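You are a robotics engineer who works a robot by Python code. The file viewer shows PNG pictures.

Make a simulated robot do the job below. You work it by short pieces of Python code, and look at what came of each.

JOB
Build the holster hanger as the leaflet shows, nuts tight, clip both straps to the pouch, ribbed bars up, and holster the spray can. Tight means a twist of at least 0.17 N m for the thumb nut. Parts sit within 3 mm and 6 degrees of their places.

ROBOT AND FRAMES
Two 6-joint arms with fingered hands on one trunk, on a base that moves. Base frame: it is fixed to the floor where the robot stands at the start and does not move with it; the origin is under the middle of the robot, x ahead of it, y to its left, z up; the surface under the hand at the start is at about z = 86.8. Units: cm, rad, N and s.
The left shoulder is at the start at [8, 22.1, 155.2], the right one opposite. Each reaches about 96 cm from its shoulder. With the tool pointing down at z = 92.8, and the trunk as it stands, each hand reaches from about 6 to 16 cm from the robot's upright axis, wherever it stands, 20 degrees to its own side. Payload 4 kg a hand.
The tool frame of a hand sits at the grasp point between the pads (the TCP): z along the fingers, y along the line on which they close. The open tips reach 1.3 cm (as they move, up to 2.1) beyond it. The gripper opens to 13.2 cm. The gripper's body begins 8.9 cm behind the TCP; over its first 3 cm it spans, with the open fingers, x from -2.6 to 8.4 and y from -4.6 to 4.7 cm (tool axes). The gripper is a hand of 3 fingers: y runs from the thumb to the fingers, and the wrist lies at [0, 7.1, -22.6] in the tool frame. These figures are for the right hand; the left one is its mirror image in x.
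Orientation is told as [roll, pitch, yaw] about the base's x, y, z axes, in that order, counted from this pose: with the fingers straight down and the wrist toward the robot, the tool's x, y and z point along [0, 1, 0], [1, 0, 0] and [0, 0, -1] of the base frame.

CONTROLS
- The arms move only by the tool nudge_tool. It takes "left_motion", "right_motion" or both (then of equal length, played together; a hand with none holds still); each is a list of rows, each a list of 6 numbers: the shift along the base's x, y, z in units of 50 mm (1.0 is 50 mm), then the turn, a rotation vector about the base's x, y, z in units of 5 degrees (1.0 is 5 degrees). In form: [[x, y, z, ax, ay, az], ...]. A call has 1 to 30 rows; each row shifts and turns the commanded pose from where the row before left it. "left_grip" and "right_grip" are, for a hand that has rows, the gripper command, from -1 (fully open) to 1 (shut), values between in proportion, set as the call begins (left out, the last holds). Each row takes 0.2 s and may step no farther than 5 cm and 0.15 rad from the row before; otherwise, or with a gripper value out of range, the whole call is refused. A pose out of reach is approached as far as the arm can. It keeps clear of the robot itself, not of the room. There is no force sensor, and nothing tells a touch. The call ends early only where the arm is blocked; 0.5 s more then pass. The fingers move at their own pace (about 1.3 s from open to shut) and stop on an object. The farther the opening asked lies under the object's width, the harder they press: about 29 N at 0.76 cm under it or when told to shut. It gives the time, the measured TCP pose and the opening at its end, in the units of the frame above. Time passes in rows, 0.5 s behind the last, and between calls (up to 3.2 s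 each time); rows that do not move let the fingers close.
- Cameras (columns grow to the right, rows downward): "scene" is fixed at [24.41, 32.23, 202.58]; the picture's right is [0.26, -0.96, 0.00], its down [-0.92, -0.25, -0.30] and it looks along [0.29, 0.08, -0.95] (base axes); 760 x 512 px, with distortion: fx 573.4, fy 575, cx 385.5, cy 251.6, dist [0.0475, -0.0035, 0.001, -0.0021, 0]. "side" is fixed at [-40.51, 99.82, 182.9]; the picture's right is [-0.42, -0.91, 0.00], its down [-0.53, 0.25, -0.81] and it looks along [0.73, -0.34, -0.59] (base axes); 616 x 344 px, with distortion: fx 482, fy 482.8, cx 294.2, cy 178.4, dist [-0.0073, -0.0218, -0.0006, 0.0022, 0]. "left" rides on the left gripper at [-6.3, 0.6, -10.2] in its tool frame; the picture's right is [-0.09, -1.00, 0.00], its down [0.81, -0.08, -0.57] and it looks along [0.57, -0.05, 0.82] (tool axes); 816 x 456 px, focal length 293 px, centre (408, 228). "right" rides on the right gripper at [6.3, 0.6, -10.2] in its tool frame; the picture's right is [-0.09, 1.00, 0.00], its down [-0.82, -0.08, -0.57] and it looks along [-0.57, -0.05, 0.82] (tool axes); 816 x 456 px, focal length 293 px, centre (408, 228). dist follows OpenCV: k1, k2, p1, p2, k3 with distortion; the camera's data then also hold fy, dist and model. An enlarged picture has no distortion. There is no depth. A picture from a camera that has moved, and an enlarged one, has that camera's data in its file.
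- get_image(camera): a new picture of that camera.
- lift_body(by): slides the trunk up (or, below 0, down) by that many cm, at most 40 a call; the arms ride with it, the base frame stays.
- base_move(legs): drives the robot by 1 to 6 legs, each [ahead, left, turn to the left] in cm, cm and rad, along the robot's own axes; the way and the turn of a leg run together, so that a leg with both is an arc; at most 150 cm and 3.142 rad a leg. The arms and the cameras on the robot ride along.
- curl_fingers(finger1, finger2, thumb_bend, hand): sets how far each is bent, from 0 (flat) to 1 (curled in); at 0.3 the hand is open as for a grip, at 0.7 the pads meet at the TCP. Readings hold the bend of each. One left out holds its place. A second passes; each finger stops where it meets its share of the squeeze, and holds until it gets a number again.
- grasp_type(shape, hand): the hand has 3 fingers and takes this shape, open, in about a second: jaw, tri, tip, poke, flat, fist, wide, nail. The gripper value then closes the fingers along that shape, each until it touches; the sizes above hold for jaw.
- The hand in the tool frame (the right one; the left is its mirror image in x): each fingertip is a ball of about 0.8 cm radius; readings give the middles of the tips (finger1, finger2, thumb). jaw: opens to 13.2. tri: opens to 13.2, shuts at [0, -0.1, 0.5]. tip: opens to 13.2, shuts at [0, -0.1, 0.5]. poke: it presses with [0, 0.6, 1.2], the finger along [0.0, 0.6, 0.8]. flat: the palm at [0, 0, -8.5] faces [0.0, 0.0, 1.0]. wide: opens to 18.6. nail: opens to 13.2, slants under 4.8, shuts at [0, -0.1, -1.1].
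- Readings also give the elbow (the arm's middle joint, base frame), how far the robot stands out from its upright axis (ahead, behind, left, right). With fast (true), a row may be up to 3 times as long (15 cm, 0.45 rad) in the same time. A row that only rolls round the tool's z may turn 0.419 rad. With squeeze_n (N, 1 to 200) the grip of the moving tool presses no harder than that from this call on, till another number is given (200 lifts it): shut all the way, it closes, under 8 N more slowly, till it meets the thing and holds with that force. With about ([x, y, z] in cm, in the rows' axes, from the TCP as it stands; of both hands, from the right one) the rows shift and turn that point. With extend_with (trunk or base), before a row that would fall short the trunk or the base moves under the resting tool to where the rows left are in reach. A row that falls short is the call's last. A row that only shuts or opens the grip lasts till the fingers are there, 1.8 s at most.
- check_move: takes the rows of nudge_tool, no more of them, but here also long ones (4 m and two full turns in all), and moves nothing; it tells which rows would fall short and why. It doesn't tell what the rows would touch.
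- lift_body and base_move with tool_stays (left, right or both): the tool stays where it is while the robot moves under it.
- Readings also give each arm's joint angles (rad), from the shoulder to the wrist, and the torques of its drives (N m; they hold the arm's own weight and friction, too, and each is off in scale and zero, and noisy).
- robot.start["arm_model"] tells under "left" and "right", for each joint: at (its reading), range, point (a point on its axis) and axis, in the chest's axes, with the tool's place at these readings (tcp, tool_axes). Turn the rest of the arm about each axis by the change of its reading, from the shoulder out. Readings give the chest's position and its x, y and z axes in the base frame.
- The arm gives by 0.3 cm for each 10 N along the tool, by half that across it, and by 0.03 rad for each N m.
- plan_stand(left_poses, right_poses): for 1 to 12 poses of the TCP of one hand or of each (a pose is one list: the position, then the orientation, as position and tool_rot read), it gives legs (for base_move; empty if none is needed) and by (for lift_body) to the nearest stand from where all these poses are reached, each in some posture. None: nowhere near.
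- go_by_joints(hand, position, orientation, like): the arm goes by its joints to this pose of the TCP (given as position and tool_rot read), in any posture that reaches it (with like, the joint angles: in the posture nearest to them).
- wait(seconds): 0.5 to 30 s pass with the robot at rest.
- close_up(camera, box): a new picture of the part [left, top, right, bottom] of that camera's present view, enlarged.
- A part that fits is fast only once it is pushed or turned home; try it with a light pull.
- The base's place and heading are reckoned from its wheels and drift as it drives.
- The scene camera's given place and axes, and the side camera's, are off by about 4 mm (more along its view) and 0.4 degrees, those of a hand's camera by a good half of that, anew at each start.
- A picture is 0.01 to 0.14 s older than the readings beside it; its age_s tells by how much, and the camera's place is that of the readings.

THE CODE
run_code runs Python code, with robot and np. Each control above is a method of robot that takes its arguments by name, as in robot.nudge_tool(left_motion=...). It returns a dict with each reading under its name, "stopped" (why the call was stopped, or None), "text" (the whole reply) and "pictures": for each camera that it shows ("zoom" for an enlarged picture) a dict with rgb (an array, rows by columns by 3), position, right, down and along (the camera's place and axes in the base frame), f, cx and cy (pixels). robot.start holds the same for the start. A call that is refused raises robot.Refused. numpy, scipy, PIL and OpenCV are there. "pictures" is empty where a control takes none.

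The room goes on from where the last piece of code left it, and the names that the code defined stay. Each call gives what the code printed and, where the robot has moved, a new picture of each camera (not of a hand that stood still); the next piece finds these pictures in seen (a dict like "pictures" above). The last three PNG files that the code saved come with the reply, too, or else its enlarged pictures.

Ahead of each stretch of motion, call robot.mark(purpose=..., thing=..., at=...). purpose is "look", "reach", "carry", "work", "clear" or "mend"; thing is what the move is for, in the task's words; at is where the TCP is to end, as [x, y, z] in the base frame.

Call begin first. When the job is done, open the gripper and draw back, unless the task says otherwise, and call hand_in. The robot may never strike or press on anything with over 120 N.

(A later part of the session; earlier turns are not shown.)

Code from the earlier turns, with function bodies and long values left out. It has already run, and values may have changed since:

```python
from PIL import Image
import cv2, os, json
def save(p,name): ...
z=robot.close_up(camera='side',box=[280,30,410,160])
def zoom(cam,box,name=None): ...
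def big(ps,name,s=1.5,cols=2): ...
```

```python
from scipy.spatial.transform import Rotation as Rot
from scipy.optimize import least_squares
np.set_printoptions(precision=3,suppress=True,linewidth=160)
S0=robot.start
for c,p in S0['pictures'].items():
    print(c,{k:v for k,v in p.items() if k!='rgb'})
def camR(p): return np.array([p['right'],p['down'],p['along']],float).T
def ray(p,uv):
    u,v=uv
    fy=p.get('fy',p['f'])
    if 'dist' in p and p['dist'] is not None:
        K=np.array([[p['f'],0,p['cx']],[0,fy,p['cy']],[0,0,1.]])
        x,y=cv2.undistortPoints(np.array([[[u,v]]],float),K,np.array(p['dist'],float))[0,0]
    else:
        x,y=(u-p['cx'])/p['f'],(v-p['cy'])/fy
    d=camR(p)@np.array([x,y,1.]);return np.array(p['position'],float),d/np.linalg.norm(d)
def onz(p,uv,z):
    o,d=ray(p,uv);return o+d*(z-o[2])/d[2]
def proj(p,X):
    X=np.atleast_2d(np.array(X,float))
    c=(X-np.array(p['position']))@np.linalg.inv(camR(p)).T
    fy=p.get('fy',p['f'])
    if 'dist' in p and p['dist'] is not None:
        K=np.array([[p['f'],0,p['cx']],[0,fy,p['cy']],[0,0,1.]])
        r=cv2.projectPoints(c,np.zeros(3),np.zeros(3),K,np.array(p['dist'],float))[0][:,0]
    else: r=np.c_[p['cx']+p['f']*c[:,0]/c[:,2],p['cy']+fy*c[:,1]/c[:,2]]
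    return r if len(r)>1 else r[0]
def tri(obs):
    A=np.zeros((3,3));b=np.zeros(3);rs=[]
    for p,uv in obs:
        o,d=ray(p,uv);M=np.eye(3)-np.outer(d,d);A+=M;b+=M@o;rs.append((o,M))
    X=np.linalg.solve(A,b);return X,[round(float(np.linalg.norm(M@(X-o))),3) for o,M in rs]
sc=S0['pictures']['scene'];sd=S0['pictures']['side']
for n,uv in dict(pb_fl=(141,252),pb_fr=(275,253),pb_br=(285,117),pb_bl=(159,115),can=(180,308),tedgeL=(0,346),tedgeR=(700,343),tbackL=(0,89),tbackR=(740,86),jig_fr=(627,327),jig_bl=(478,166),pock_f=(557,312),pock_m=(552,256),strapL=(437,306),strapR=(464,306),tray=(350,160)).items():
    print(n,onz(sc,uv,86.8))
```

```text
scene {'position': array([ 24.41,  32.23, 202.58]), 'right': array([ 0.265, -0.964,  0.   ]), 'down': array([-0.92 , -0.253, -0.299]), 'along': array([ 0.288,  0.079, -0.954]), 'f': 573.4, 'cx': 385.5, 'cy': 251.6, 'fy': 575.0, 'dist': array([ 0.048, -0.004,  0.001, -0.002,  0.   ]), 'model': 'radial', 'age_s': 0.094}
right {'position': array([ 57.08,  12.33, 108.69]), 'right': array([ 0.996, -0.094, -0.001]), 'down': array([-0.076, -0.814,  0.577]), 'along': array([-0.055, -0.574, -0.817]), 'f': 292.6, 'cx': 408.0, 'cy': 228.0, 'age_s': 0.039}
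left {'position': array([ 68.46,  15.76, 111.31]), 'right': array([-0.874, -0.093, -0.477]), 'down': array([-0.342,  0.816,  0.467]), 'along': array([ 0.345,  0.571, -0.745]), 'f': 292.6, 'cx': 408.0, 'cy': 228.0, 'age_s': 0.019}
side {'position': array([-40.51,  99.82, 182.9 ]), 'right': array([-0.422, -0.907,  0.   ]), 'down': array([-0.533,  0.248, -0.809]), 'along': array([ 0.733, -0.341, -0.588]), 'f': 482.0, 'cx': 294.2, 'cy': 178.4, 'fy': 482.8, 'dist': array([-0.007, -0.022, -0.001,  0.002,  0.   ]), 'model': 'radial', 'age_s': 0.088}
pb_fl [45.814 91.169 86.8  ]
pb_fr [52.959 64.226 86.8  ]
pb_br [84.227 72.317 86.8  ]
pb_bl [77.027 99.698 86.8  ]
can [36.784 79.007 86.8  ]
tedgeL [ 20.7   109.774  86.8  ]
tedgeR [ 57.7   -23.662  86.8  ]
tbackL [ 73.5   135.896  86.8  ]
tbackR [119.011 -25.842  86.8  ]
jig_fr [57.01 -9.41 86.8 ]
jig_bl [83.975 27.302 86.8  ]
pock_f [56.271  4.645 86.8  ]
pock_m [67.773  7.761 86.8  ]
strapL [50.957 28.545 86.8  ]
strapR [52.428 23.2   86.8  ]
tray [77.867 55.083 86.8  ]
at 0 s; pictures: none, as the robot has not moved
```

```python
AM=S0['arm_model']
def rotv(v): return Rot.from_rotvec(v).as_matrix()
def Rz(a): c,s=np.cos(a),np.sin(a);return np.array([[c,-s,0],[s,c,0],[0,0,1.]])
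R0=np.array([[0,1,0],[1,0,0],[0,0,-1.]]).T
def rpy2R(r): return Rot.from_euler('xyz',r).as_matrix()@R0
def R2rpy(R): return Rot.from_matrix(R@R0.T).as_euler('xyz')
def _rod(ax,a):
    K=np.array([[0,-ax[2],ax[1]],[ax[2],0,-ax[0]],[-ax[1],ax[0],0]]);return np.eye(3)+np.sin(a)*K+(1-np.cos(a))*K@K
JI=[0,1,3,4,5,6]
_M={}
for h in AM:
    m=AM[h];_M[h]=dict(ax=[np.array(a)/max(np.linalg.norm(a),1e-9) for a in m['axis']],pt=[np.array(a,float) for a in m['point']],at=np.array(m['at']),tcp=np.array(m['tcp']),R=Rot.from_matrix(np.array(m['tool_axes']).T).as_matrix(),lo=np.array(m['range'])[:,0],hi=np.array(m['range'])[:,1])
def fk(h,q,full=False):
    m=_M[h];R=np.eye(3);t=np.zeros(3);P=[];A=[]
    for i in JI:
        P.append(R@m['pt'][i]+t);A.append(R@m['ax'][i])
        Ri=_rod(m['ax'][i],q[i]-m['at'][i]);ti=m['pt'][i]-Ri@m['pt'][i]
        t=R@ti+t;R=R@Ri
    p=R@m['tcp']+t;Rt=R@m['R']
    return (p,Rt,np.array(P),np.array(A)) if full else (p,Rt)
def ik(h,p,R,q0,it=40):
    q=np.array(q0,float)
    for k in range(it):
        pp,RR,P,A=fk(h,q,True)
        e=np.r_[(p-pp)/20,Rot.from_matrix(R@RR.T).as_rotvec()]
        if np.linalg.norm(e)<1e-4: break
        J=np.vstack([np.cross(A,pp-P).T/20,A.T])
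        dq=J.T@np.linalg.solve(J@J.T+1e-4*np.eye(6),e)
        n=np.abs(dq).max()
        if n>0.4: dq*=0.4/n
        q[JI]+=dq
    m=_M[h]
    marg=np.min(np.minimum(q-m['lo'],m['hi']-q)[JI])
    return q,np.linalg.norm(e),marg
TH=np.radians(15.4)
def T2B(u,v,z=0): return Rz(TH)@np.array([u,v,z],float)
def B2T(p): return (np.atleast_2d(p)@Rz(TH)).squeeze()
def yawrange(h,base_uv,head,zc,tgt):
    # head: base-frame heading; returns table-frame yaws (deg) feasible w/ vertical tool
    b=T2B(*base_uv);b[2]=zc;Rb=Rz(head)
    p=Rb.T@(T2B(*tgt)-b)
    sh=_M[h]['pt'][1];az=np.arctan2(p[1]-sh[1],p[0]-sh[0])
    out=[]
    for sgn in (1,-1):
        q=np.array([az*(1 if h=='left' else -1),0.7,0,1.0,0,-1.8,0])
        for d in np.arange(0,181,10):
            y=az+sgn*np.radians(d)
            q2,e,mg=ik(h,p,Rz(y)@R0,q)
            ok=e<1e-3 and mg>0.05 and q2[3]>0.3
            if e<1e-3: q=q2
            if ok: out.append(int(round(np.degrees(y+head-TH))))
    out=sorted(set(out));seg=[]
    for o in out:
        if seg and o-seg[-1][1]<=11: seg[-1][1]=o
        else: seg.append([o,o])
    return seg
for n,uv,z in [('base front',(440,453),25),('base front',(440,453),35),('base left',(398,505),25),('lowshelf',(300,372),25),('lowshelf',(300,372),10),('wall foot',(640,400),0)]:
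    print(n,B2T(onz(sc,uv,z)))
tg=dict(pf=(55.5,-10.4,91),pm=(67.4,-10.5,91),pl=(67.4,-1.5,91),pr=(67.4,-19.5,91),nutfar=(97.5,51.3,88),T=(88,64,88),boltFL=(71.5,72,89),sockR=(78,-21,90),sockL=(78,0,90))
for base,head in [((14,14),0.0)]:
  for zc in (120,130,140):
    print(base,head,zc)
    for n,t in tg.items(): print('  ',n,'L',yawrange('left',base,head,zc,t),'R',yawrange('right',base,head,zc,t) if t[1]<20 else '')
```

```text
base front [26.573  8.709 25.   ]
base front [26.884  9.603 35.   ]
base left [12.916 21.015 25.   ]
lowshelf [49.631 50.497 25.   ]
lowshelf [51.113 52.685 10.   ]
wall foot [ 42.966 -61.849   0.   ]
(14, 14) 0.0 120
   pf L [[-217, -187], [73, 103]] R []
   pm L [[-207, -157], [63, 113]] R [[-161, -131], [129, 159]]
   pl L [[-201, -171], [89, 119]] R [[-151, -121], [139, 169]]
   pr L [[-213, -143], [37, 107]] R [[-171, -141], [119, 149]]
   nutfar L [[-146, -96], [124, 174]] R 
   T L [[-133, -43], [97, 187]] R 
   boltFL L [[-119, -69], [151, 201]] R 
   sockR L [[-217, -167], [73, 113]] R [[-170, -110], [90, 150]]
   sockL L [[-193, -143], [77, 127]] R [[-151, -91], [109, 169]]
(14, 14) 0.0 130
   pf L [[-217, -167], [53, 103]] R [[-161, -121], [119, 159]]
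   pm L [[-207, -137], [43, 113]] R [[-161, -111], [109, 159]]
   pl L [[-201, -151], [59, 119]] R [[-151, -101], [119, 169]]
   pr L [[-213, -123], [17, 107]] R [[-171, -121], [99, 149]]
   nutfar L [[-156, -116], [144, 184]] R 
   T L [[-143, -63], [117, 197]] R 
   boltFL L [[-119, -49], [131, 201]] R 
   sockR L [[-217, -187], [93, 123]] R [[-170, -90], [70, 150]]
   sockL L [[-193, -123], [57, 127]] R [[-151, -71], [89, 169]]
(14, 14) 0.0 140
   pf L [[-227, -147], [33, 113]] R [[-171, -101], [99, 169]]
   pm L [[-217, -117], [23, 123]] R [[-171, -91], [89, 169]]
   pl L [[-211, -131], [39, 129]] R [[-161, -81], [99, 179]]
   pr L [[-223, -143], [37, 117]] R [[-181, -101], [79, 159]]
   nutfar L [] R 
   T L [[-143, -93], [147, 197]] R 
   boltFL L [[-129, -19], [101, 211]] R 
   sockR L [] R [[-180, -80], [60, 160]]
   sockL L [[-203, -73], [7, 137]] R [[-161, -61], [79, 179]]
at 0 s; pictures: none, as the robot has not moved
```

```python
lib=r'''
def zoomat(cam,X,mag=6,pic=None):
    p=pic or robot.get_image(camera=cam)['pictures'][cam]
    H,W=p['rgb'].shape[:2];u,v=proj(p,X);w,h=W/mag,H/mag
    l=min(max(u-w/2,0),W-w);t=min(max(v-h/2,0),H-h)
    return robot.close_up(camera=cam,box=[int(round(l)),int(round(t)),int(round(l))+int(round(w)),int(round(t))+int(round(h))])['pictures']['zoom']
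def show(p,name,curves=(),box=None,s=2,grid=True,gain=1.0,gamma=1.0,ret=False):
    im=p['rgb']
    if gain!=1 or gamma!=1: im=np.clip(255*(im/255.*gain)**gamma,0,255).astype(np.uint8)
    if box is None: box=(0,0,im.shape[1],im.shape[0])
    l,t,r,b=[int(x) for x in box];l=max(l,0);t=max(t,0)
    im=cv2.resize(im[t:b,l:r],None,fx=s,fy=s,interpolation=cv2.INTER_CUBIC).copy()
    cols=[(0,255,0),(255,0,255),(0,255,255),(255,255,0),(255,0,0),(80,120,255)]
    for k,c in enumerate(curves):
        c=np.atleast_2d(c)
        uv=np.atleast_2d(proj(p,c)) if c.shape[1]==3 else c
        for a in uv:
            x,y=(a[0]+PXO-l+.5)*s-.5,(a[1]+PXO-t+.5)*s-.5
            if abs(x)<1e4 and abs(y)<1e4: cv2.circle(im,(int(round(x*16)),int(round(y*16))),16 if len(uv)>1 else 40,cols[k%6],-1,cv2.LINE_AA,4)
    if grid:
        st=50 if (r-l)>300 else 20
        for x in range((l//st+1)*st,r,st):
            X=int((x-l+.5)*s);cv2.line(im,(X,0),(X,8),(255,255,0),1);cv2.putText(im,str(x),(X-12,20),0,0.4,(255,255,0),1)
        for y in range((t//st+1)*st,b,st):
            Y=int((y-t+.5)*s);cv2.line(im,(0,Y),(8,Y),(255,255,0),1);cv2.putText(im,str(y),(10,Y+4),0,0.4,(255,255,0),1)
    if name: Image.fromarray(im).save(name)
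    return im if ret or not name else None
def mosaic(ims,name,cols=2):
    h=max(i.shape[0] for i in ims);w=max(i.shape[1] for i in ims);rows=(len(ims)+cols-1)//cols
    out=np.zeros((h*rows,w*min(cols,len(ims)),3),np.uint8)
    for k,i in enumerate(ims): out[(k//cols)*h:(k//cols)*h+i.shape[0],(k%cols)*w:(k%cols)*w+i.shape[1]]=i
    Image.fromarray(out).save(name)
PXO=0.0
'''
exec(lib)
Z={}
Z['sc_p1']=zoomat('scene',T2B(77,66,88),pic=sc)
Z['sc_p2']=zoomat('scene',T2B(76,55,88),pic=sc)
Z['sc_p3']=zoomat('scene',T2B(92,62,88),pic=sc)
Z['sd_p1']=zoomat('side',T2B(75,67,88),pic=sd)
Z['sd_p2']=zoomat('side',T2B(76,55,88),pic=sd)
Z['sd_p3']=zoomat('side',T2B(92,62,88),pic=sd)
for k,p in Z.items(): print(k,p['rgb'].shape,p['f'],p['cx'],p['cy'],p['along'],p['position'])
np.set_printoptions(precision=5);print(Z['sc_p1']['along'],Z['sc_p1']['right'],sc['along']);np.set_printoptions(precision=3)
show(Z['sc_p1'],'a.png');show(Z['sd_p1'],'b.png',s=2.5);show(Z['sc_p3'],'c.png')
```

```text
sc_p1 (511, 760, 3) 3471.2 1549.4 496.6 [ 0.288  0.079 -0.954] [ 24.41  32.23 202.58]
sc_p2 (511, 760, 3) 3461.2 1237.5 472.3 [ 0.288  0.079 -0.954] [ 24.41  32.23 202.58]
sc_p3 (511, 760, 3) 3464.5 1397.8 879.2 [ 0.288  0.079 -0.954] [ 24.41  32.23 202.58]
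sd_p1 (346, 616, 3) 2867.8 885.3 -315.7 [ 0.733 -0.341 -0.588] [-40.51  99.82 182.9 ]
sd_p2 (346, 616, 3) 2875.0 676.9 -185.5 [ 0.733 -0.341 -0.588] [-40.51  99.82 182.9 ]
sd_p3 (346, 616, 3) 2867.8 974.7 -77.7 [ 0.733 -0.341 -0.588] [-40.51  99.82 182.9 ]
[ 0.2885  0.0792 -0.9542] [ 0.2646 -0.9644  0.    ] [ 0.2885  0.0792 -0.9542]
at 0 s; pictures: a.png, b.png, c.png
```

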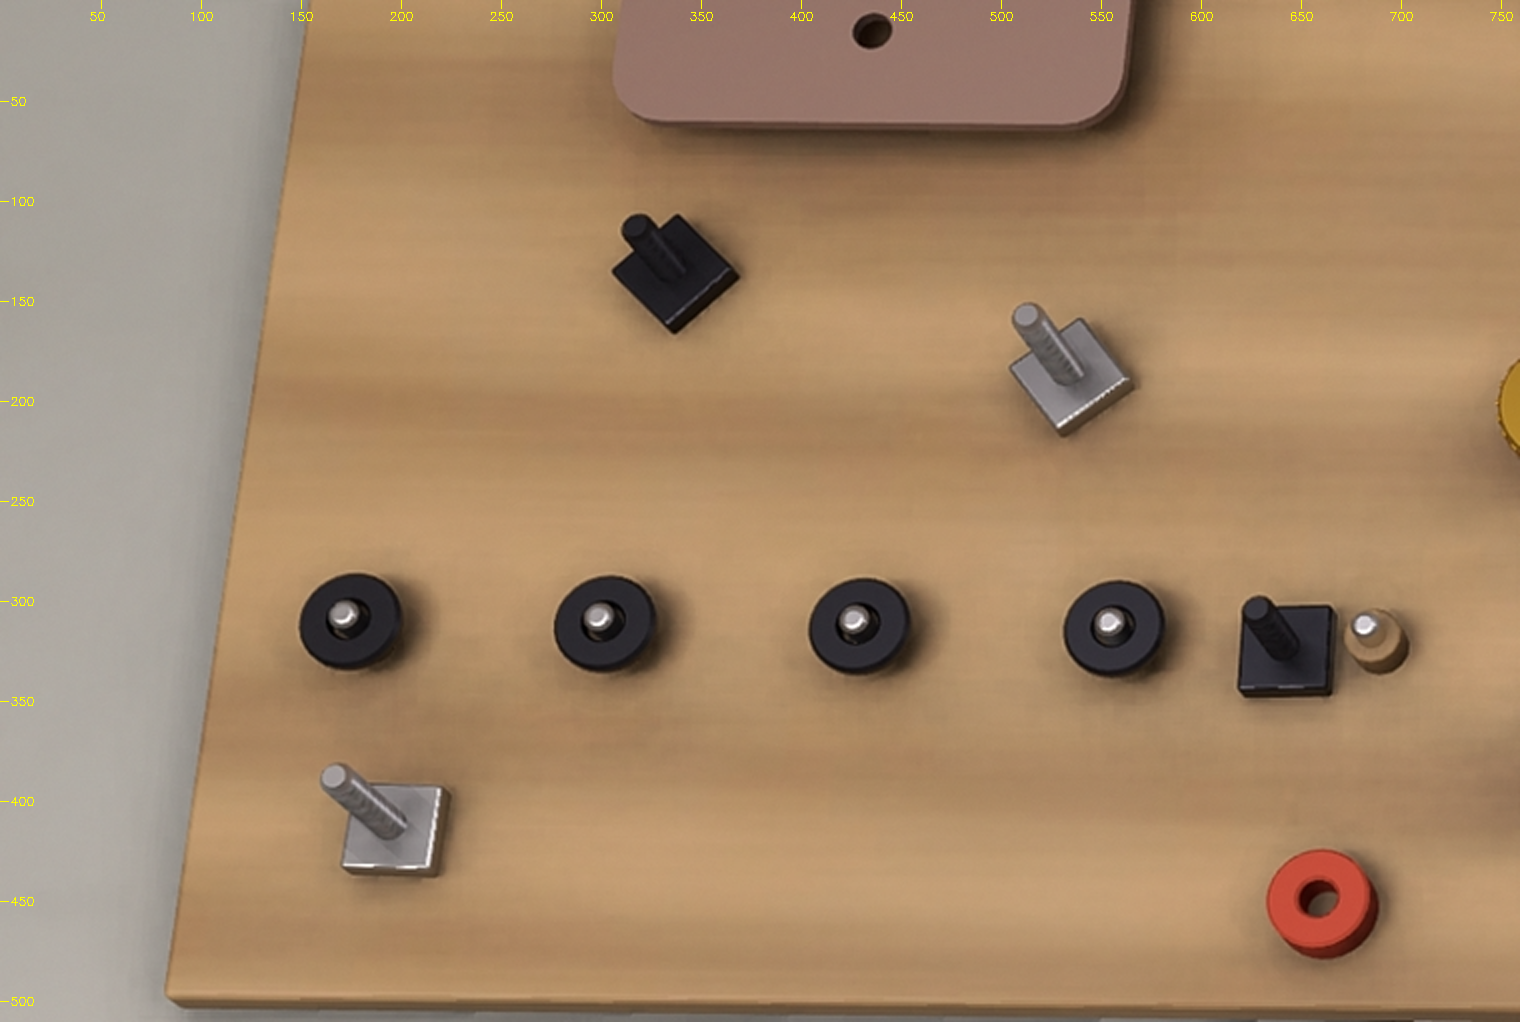

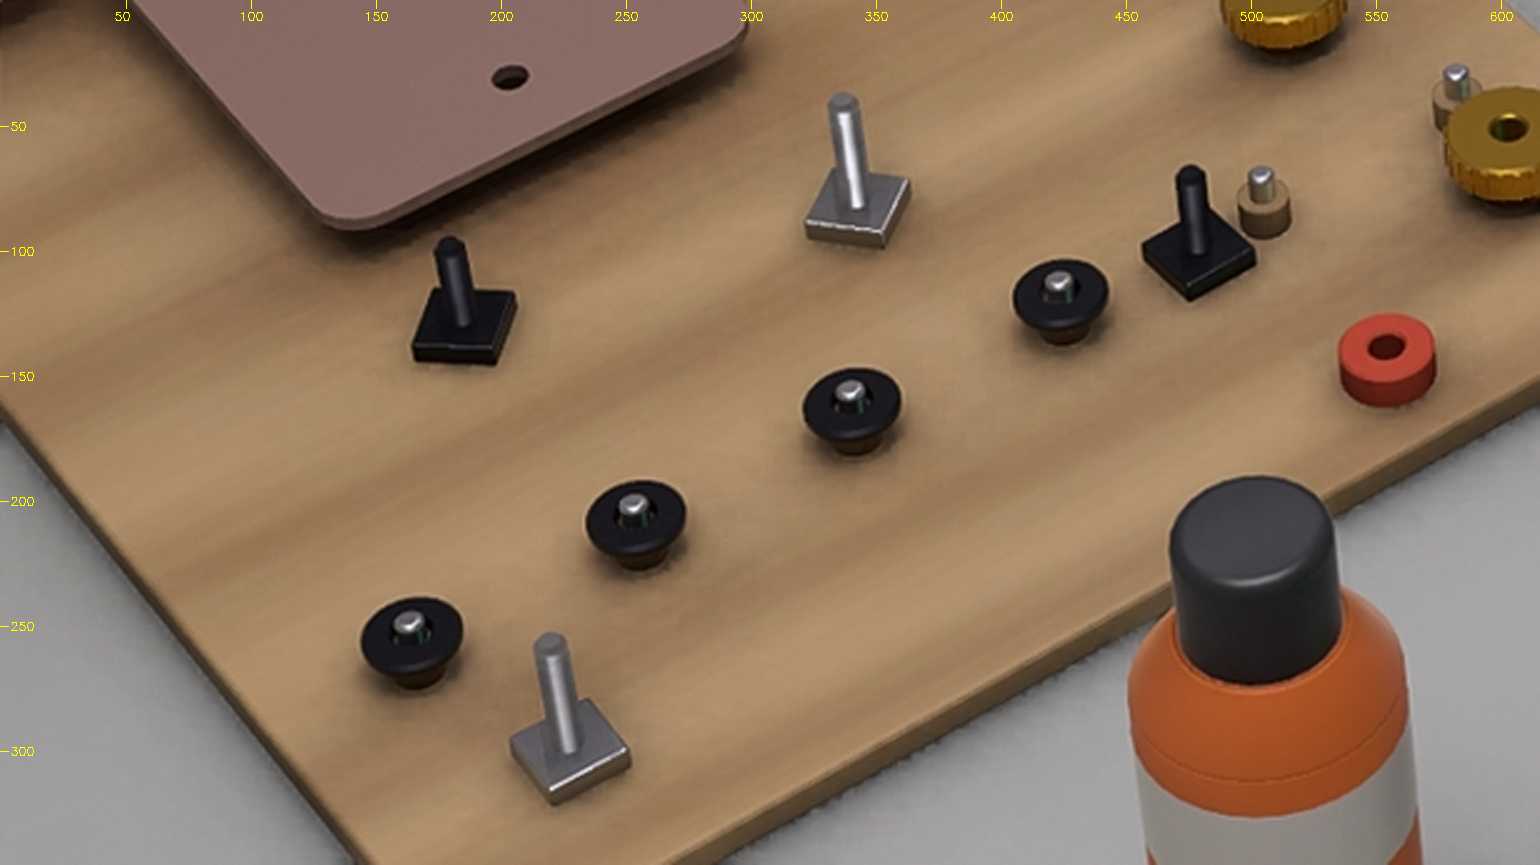

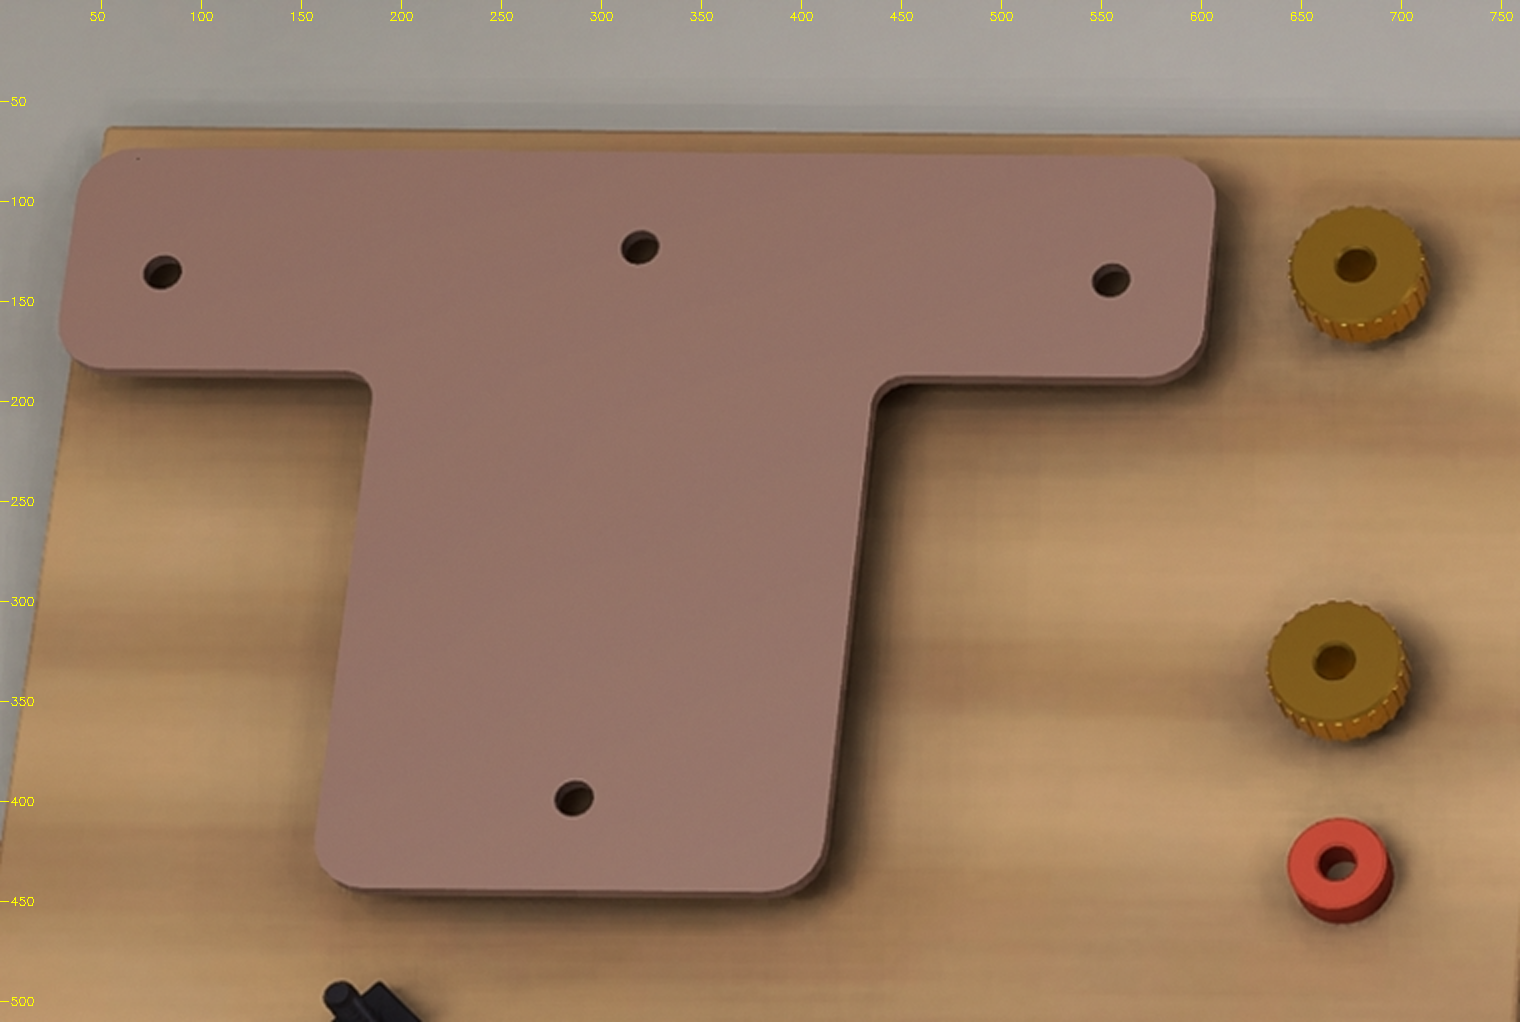

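```python
show(Z['sc_p2'],'a.png');show(Z['sd_p2'],'b.png',s=2.5);show(Z['sd_p3'],'c.png',s=2.5)
```

```text
at 0 s; pictures: a.png, b.png, c.png
```

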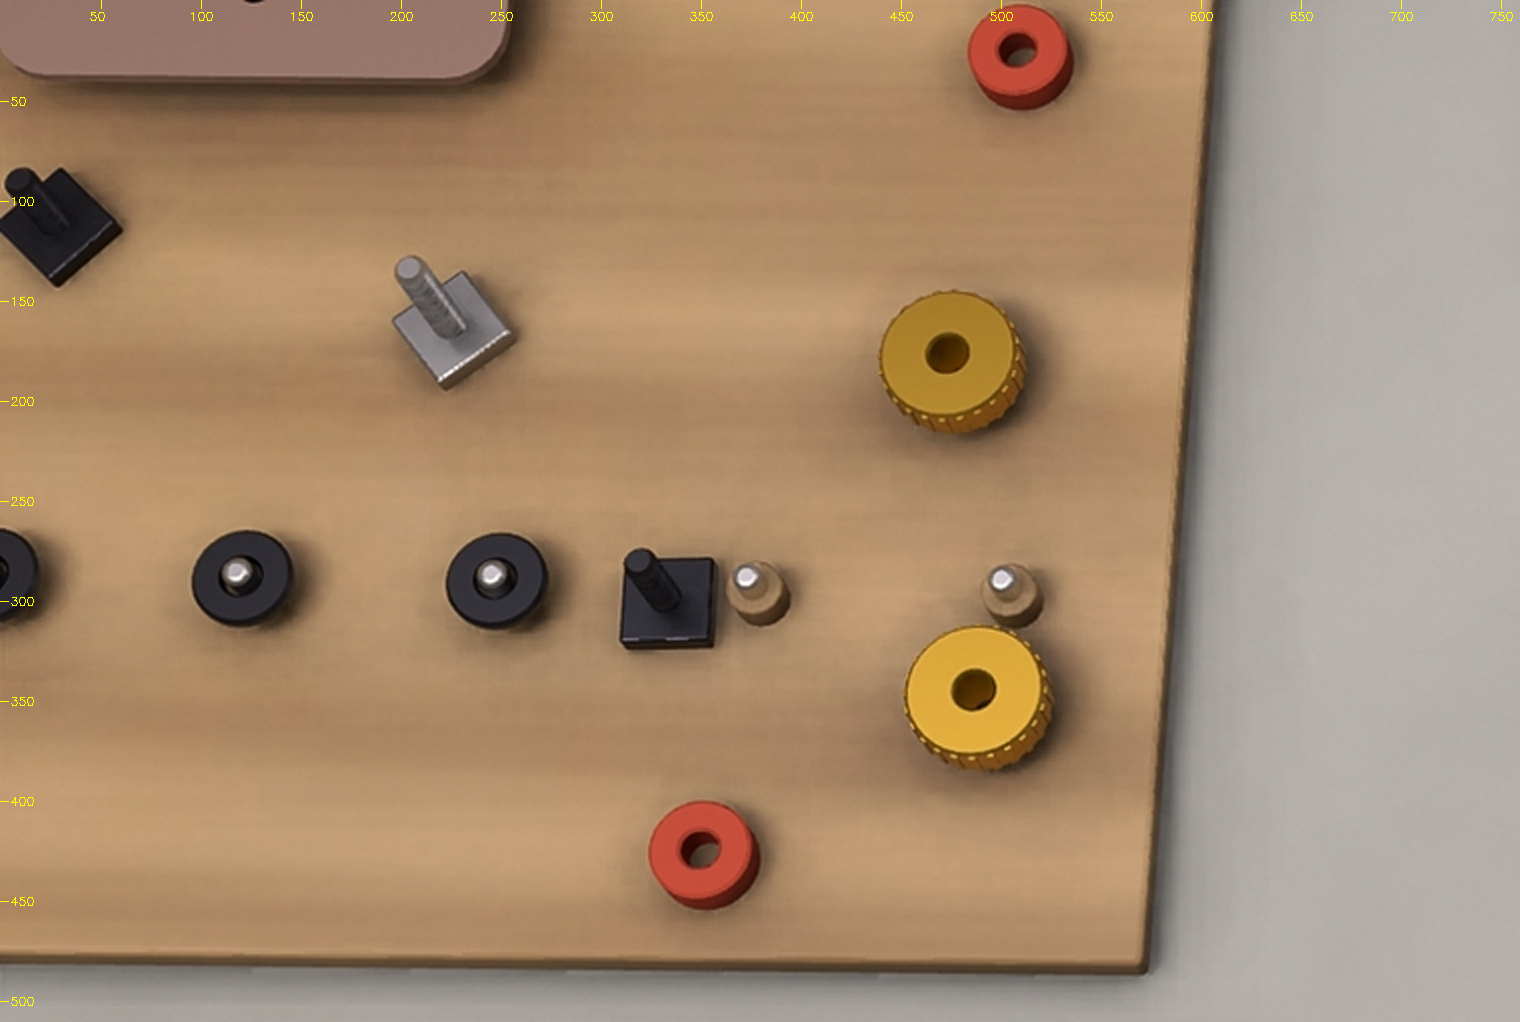

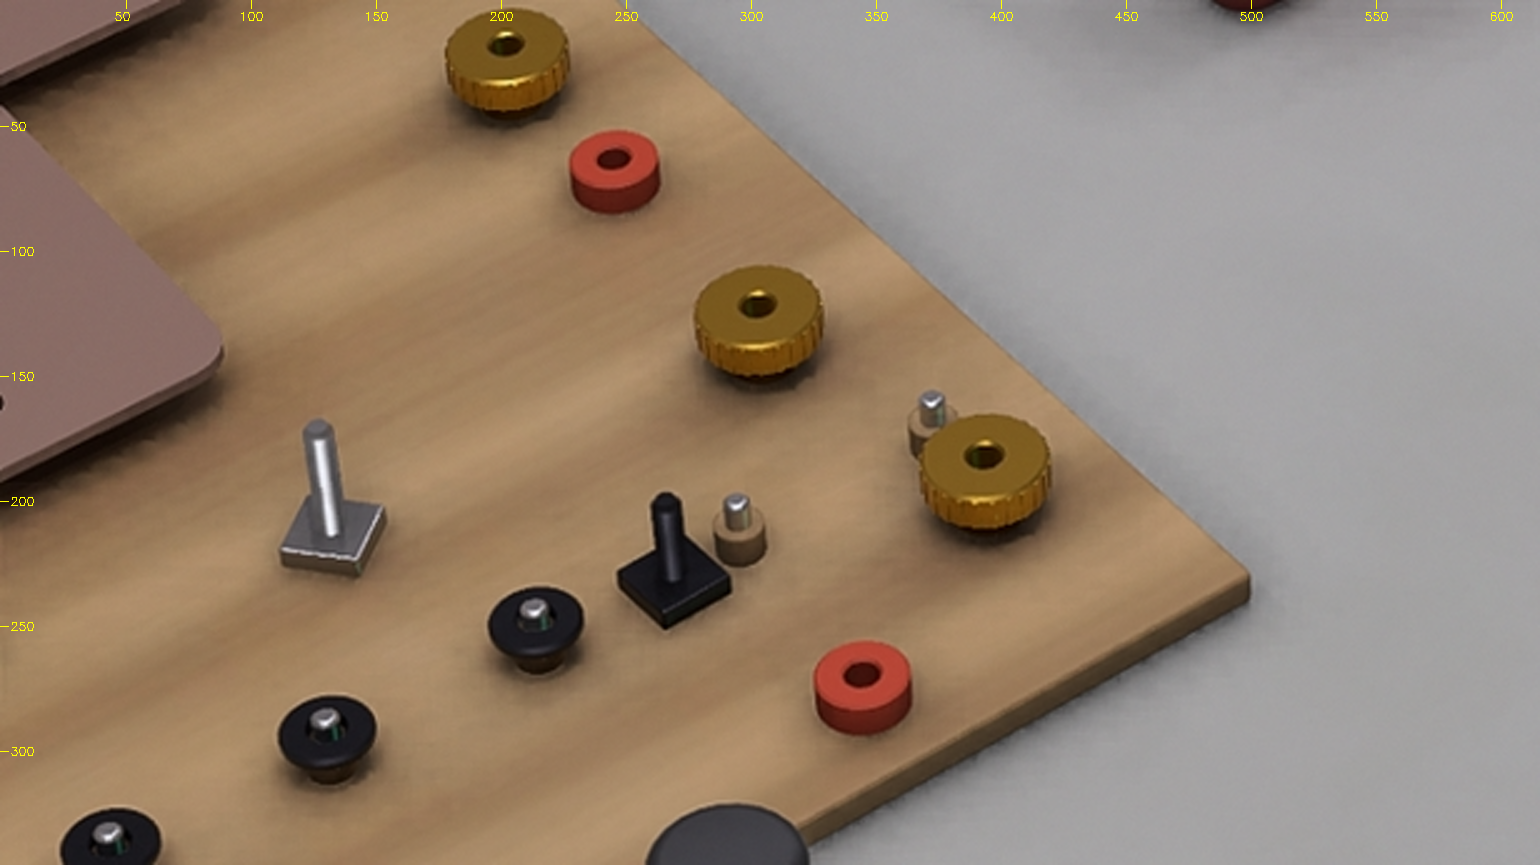

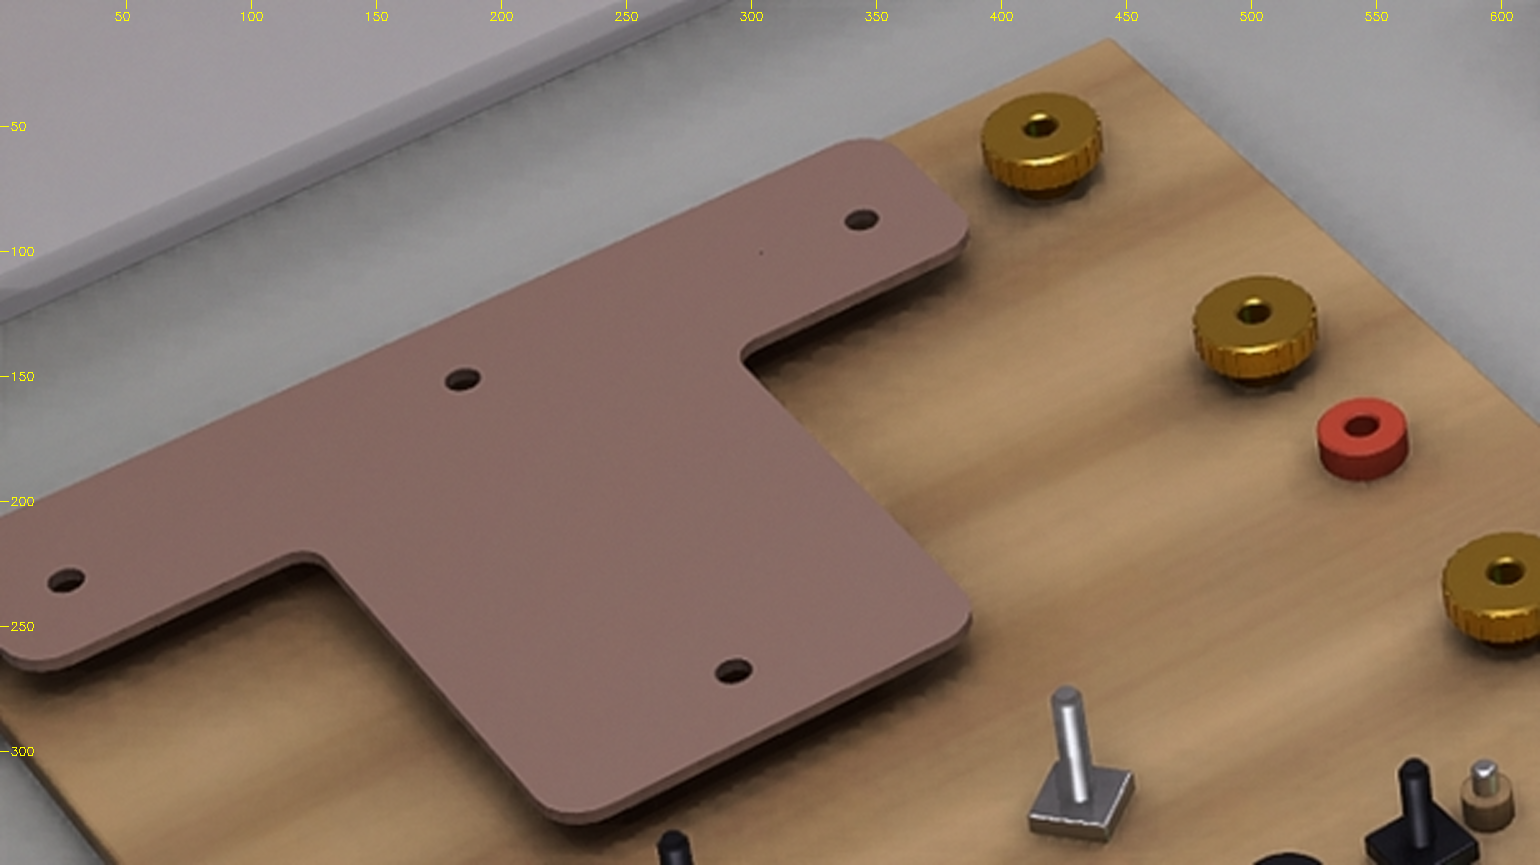

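```python
Z['sc_j1']=zoomat('scene',T2B(60,-12,88),pic=sc)
Z['sd_j1']=zoomat('side',T2B(62,-10,88),pic=sd)
Z['sd_j2']=zoomat('side',T2B(78,-4,90),pic=sd)
show(Z['sc_j1'],'a.png');show(Z['sd_j1'],'b.png',s=2.5);show(Z['sd_j2'],'c.png',s=2.5,gamma=0.7)
```

```text
at 0 s; pictures: a.png, b.png, c.png
```

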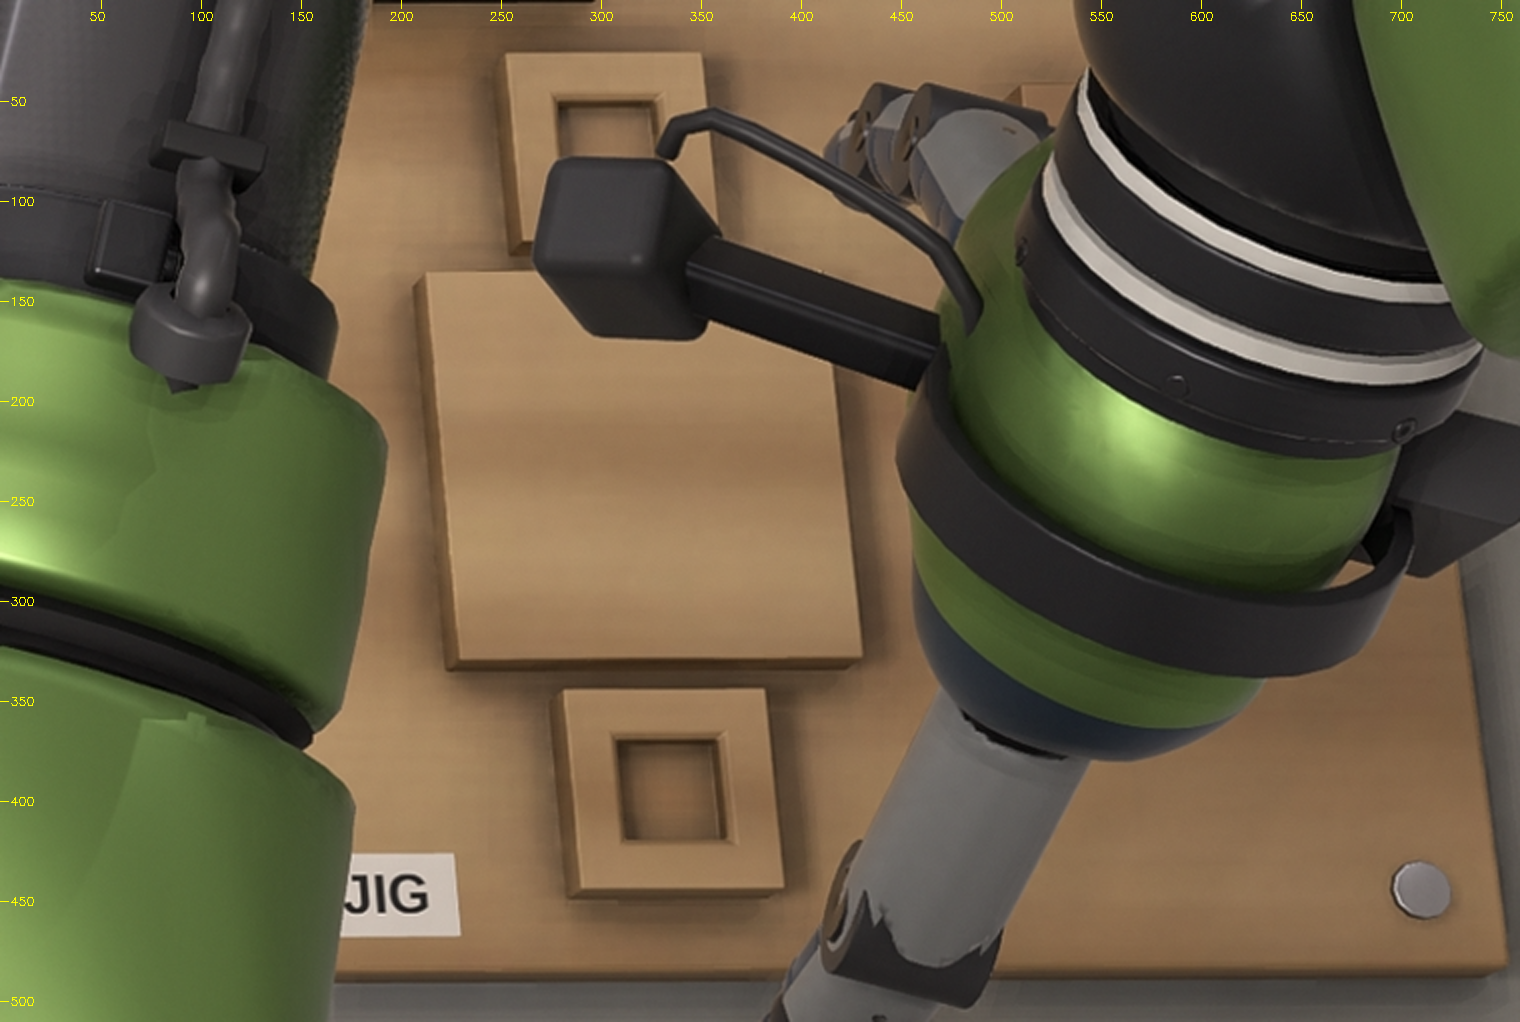

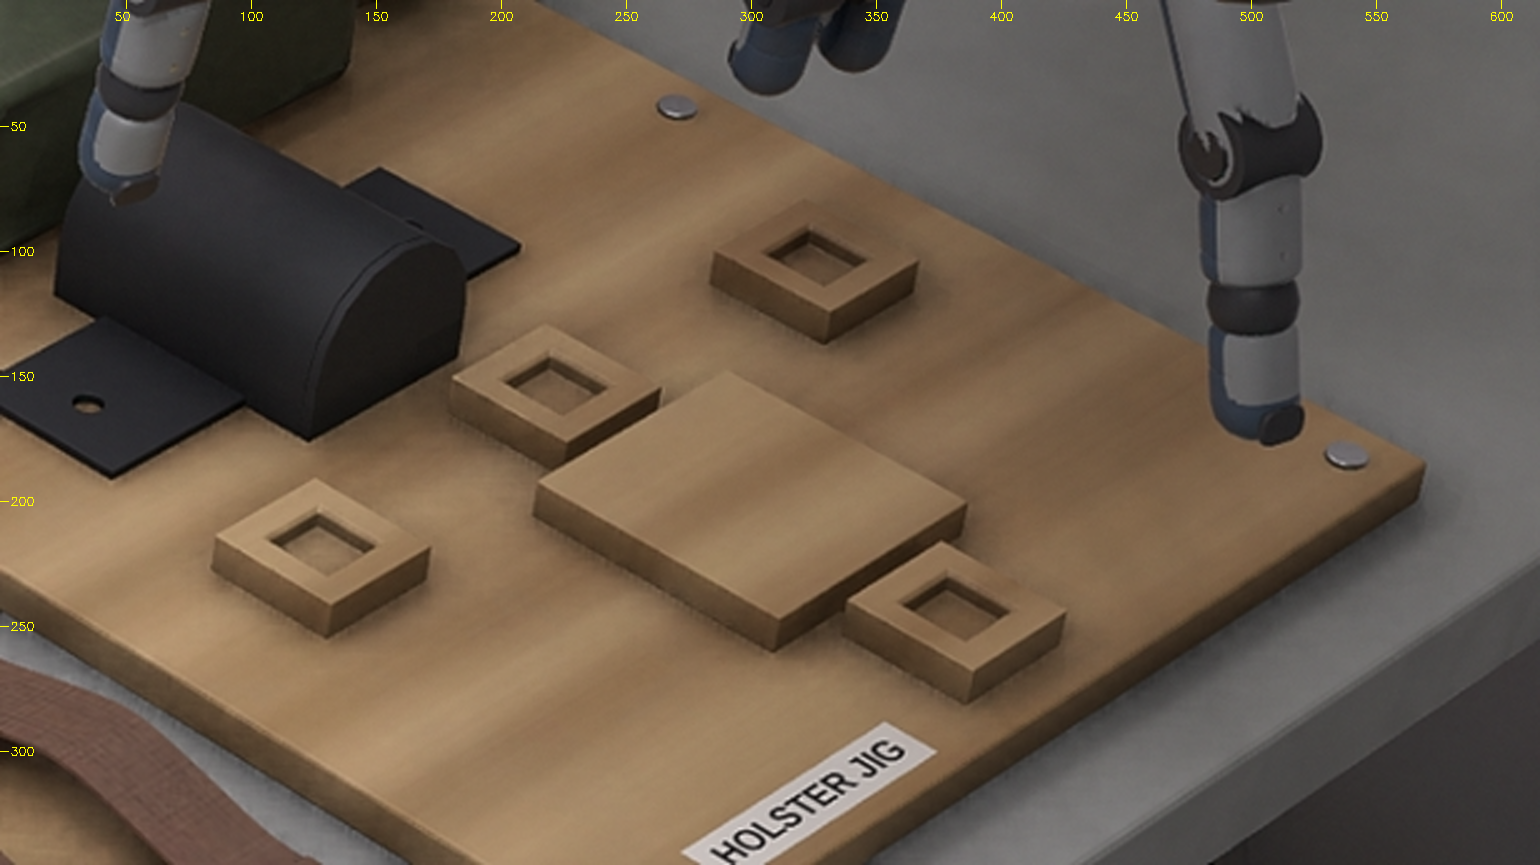

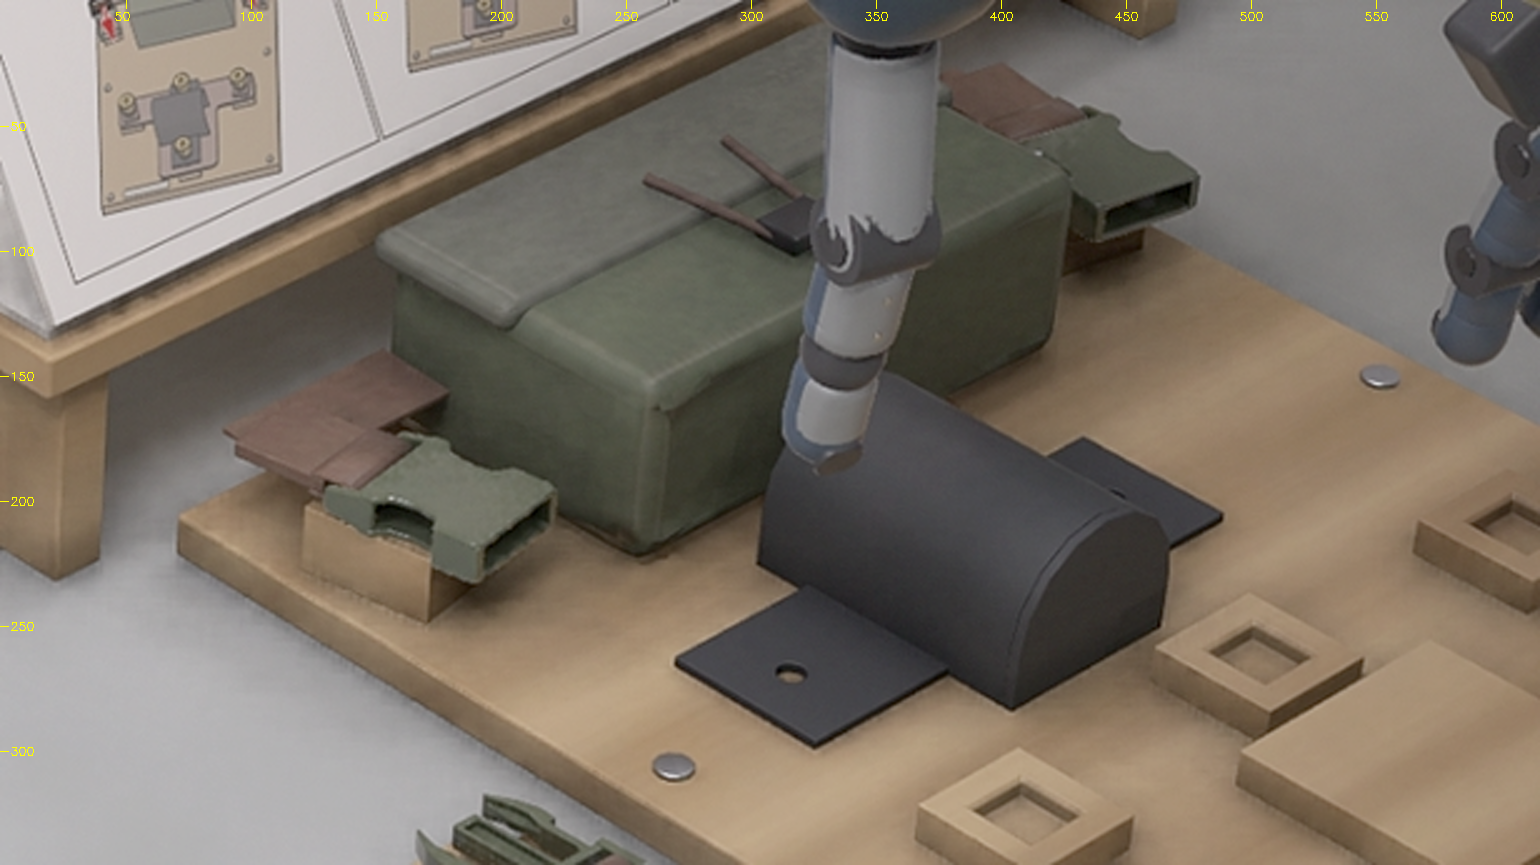

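```python
Z['r0a']=zoom('right',[350,10,620,190]);Z['r0b']=zoom('right',[520,20,800,230]);Z['l0a']=zoom('left',[470,20,740,175])
show(Z['r0a'],'a.png');show(Z['r0b'],'b.png');show(Z['l0a'],'c.png')
```

```text
at 0 s; pictures: a.png, b.png, c.png
```

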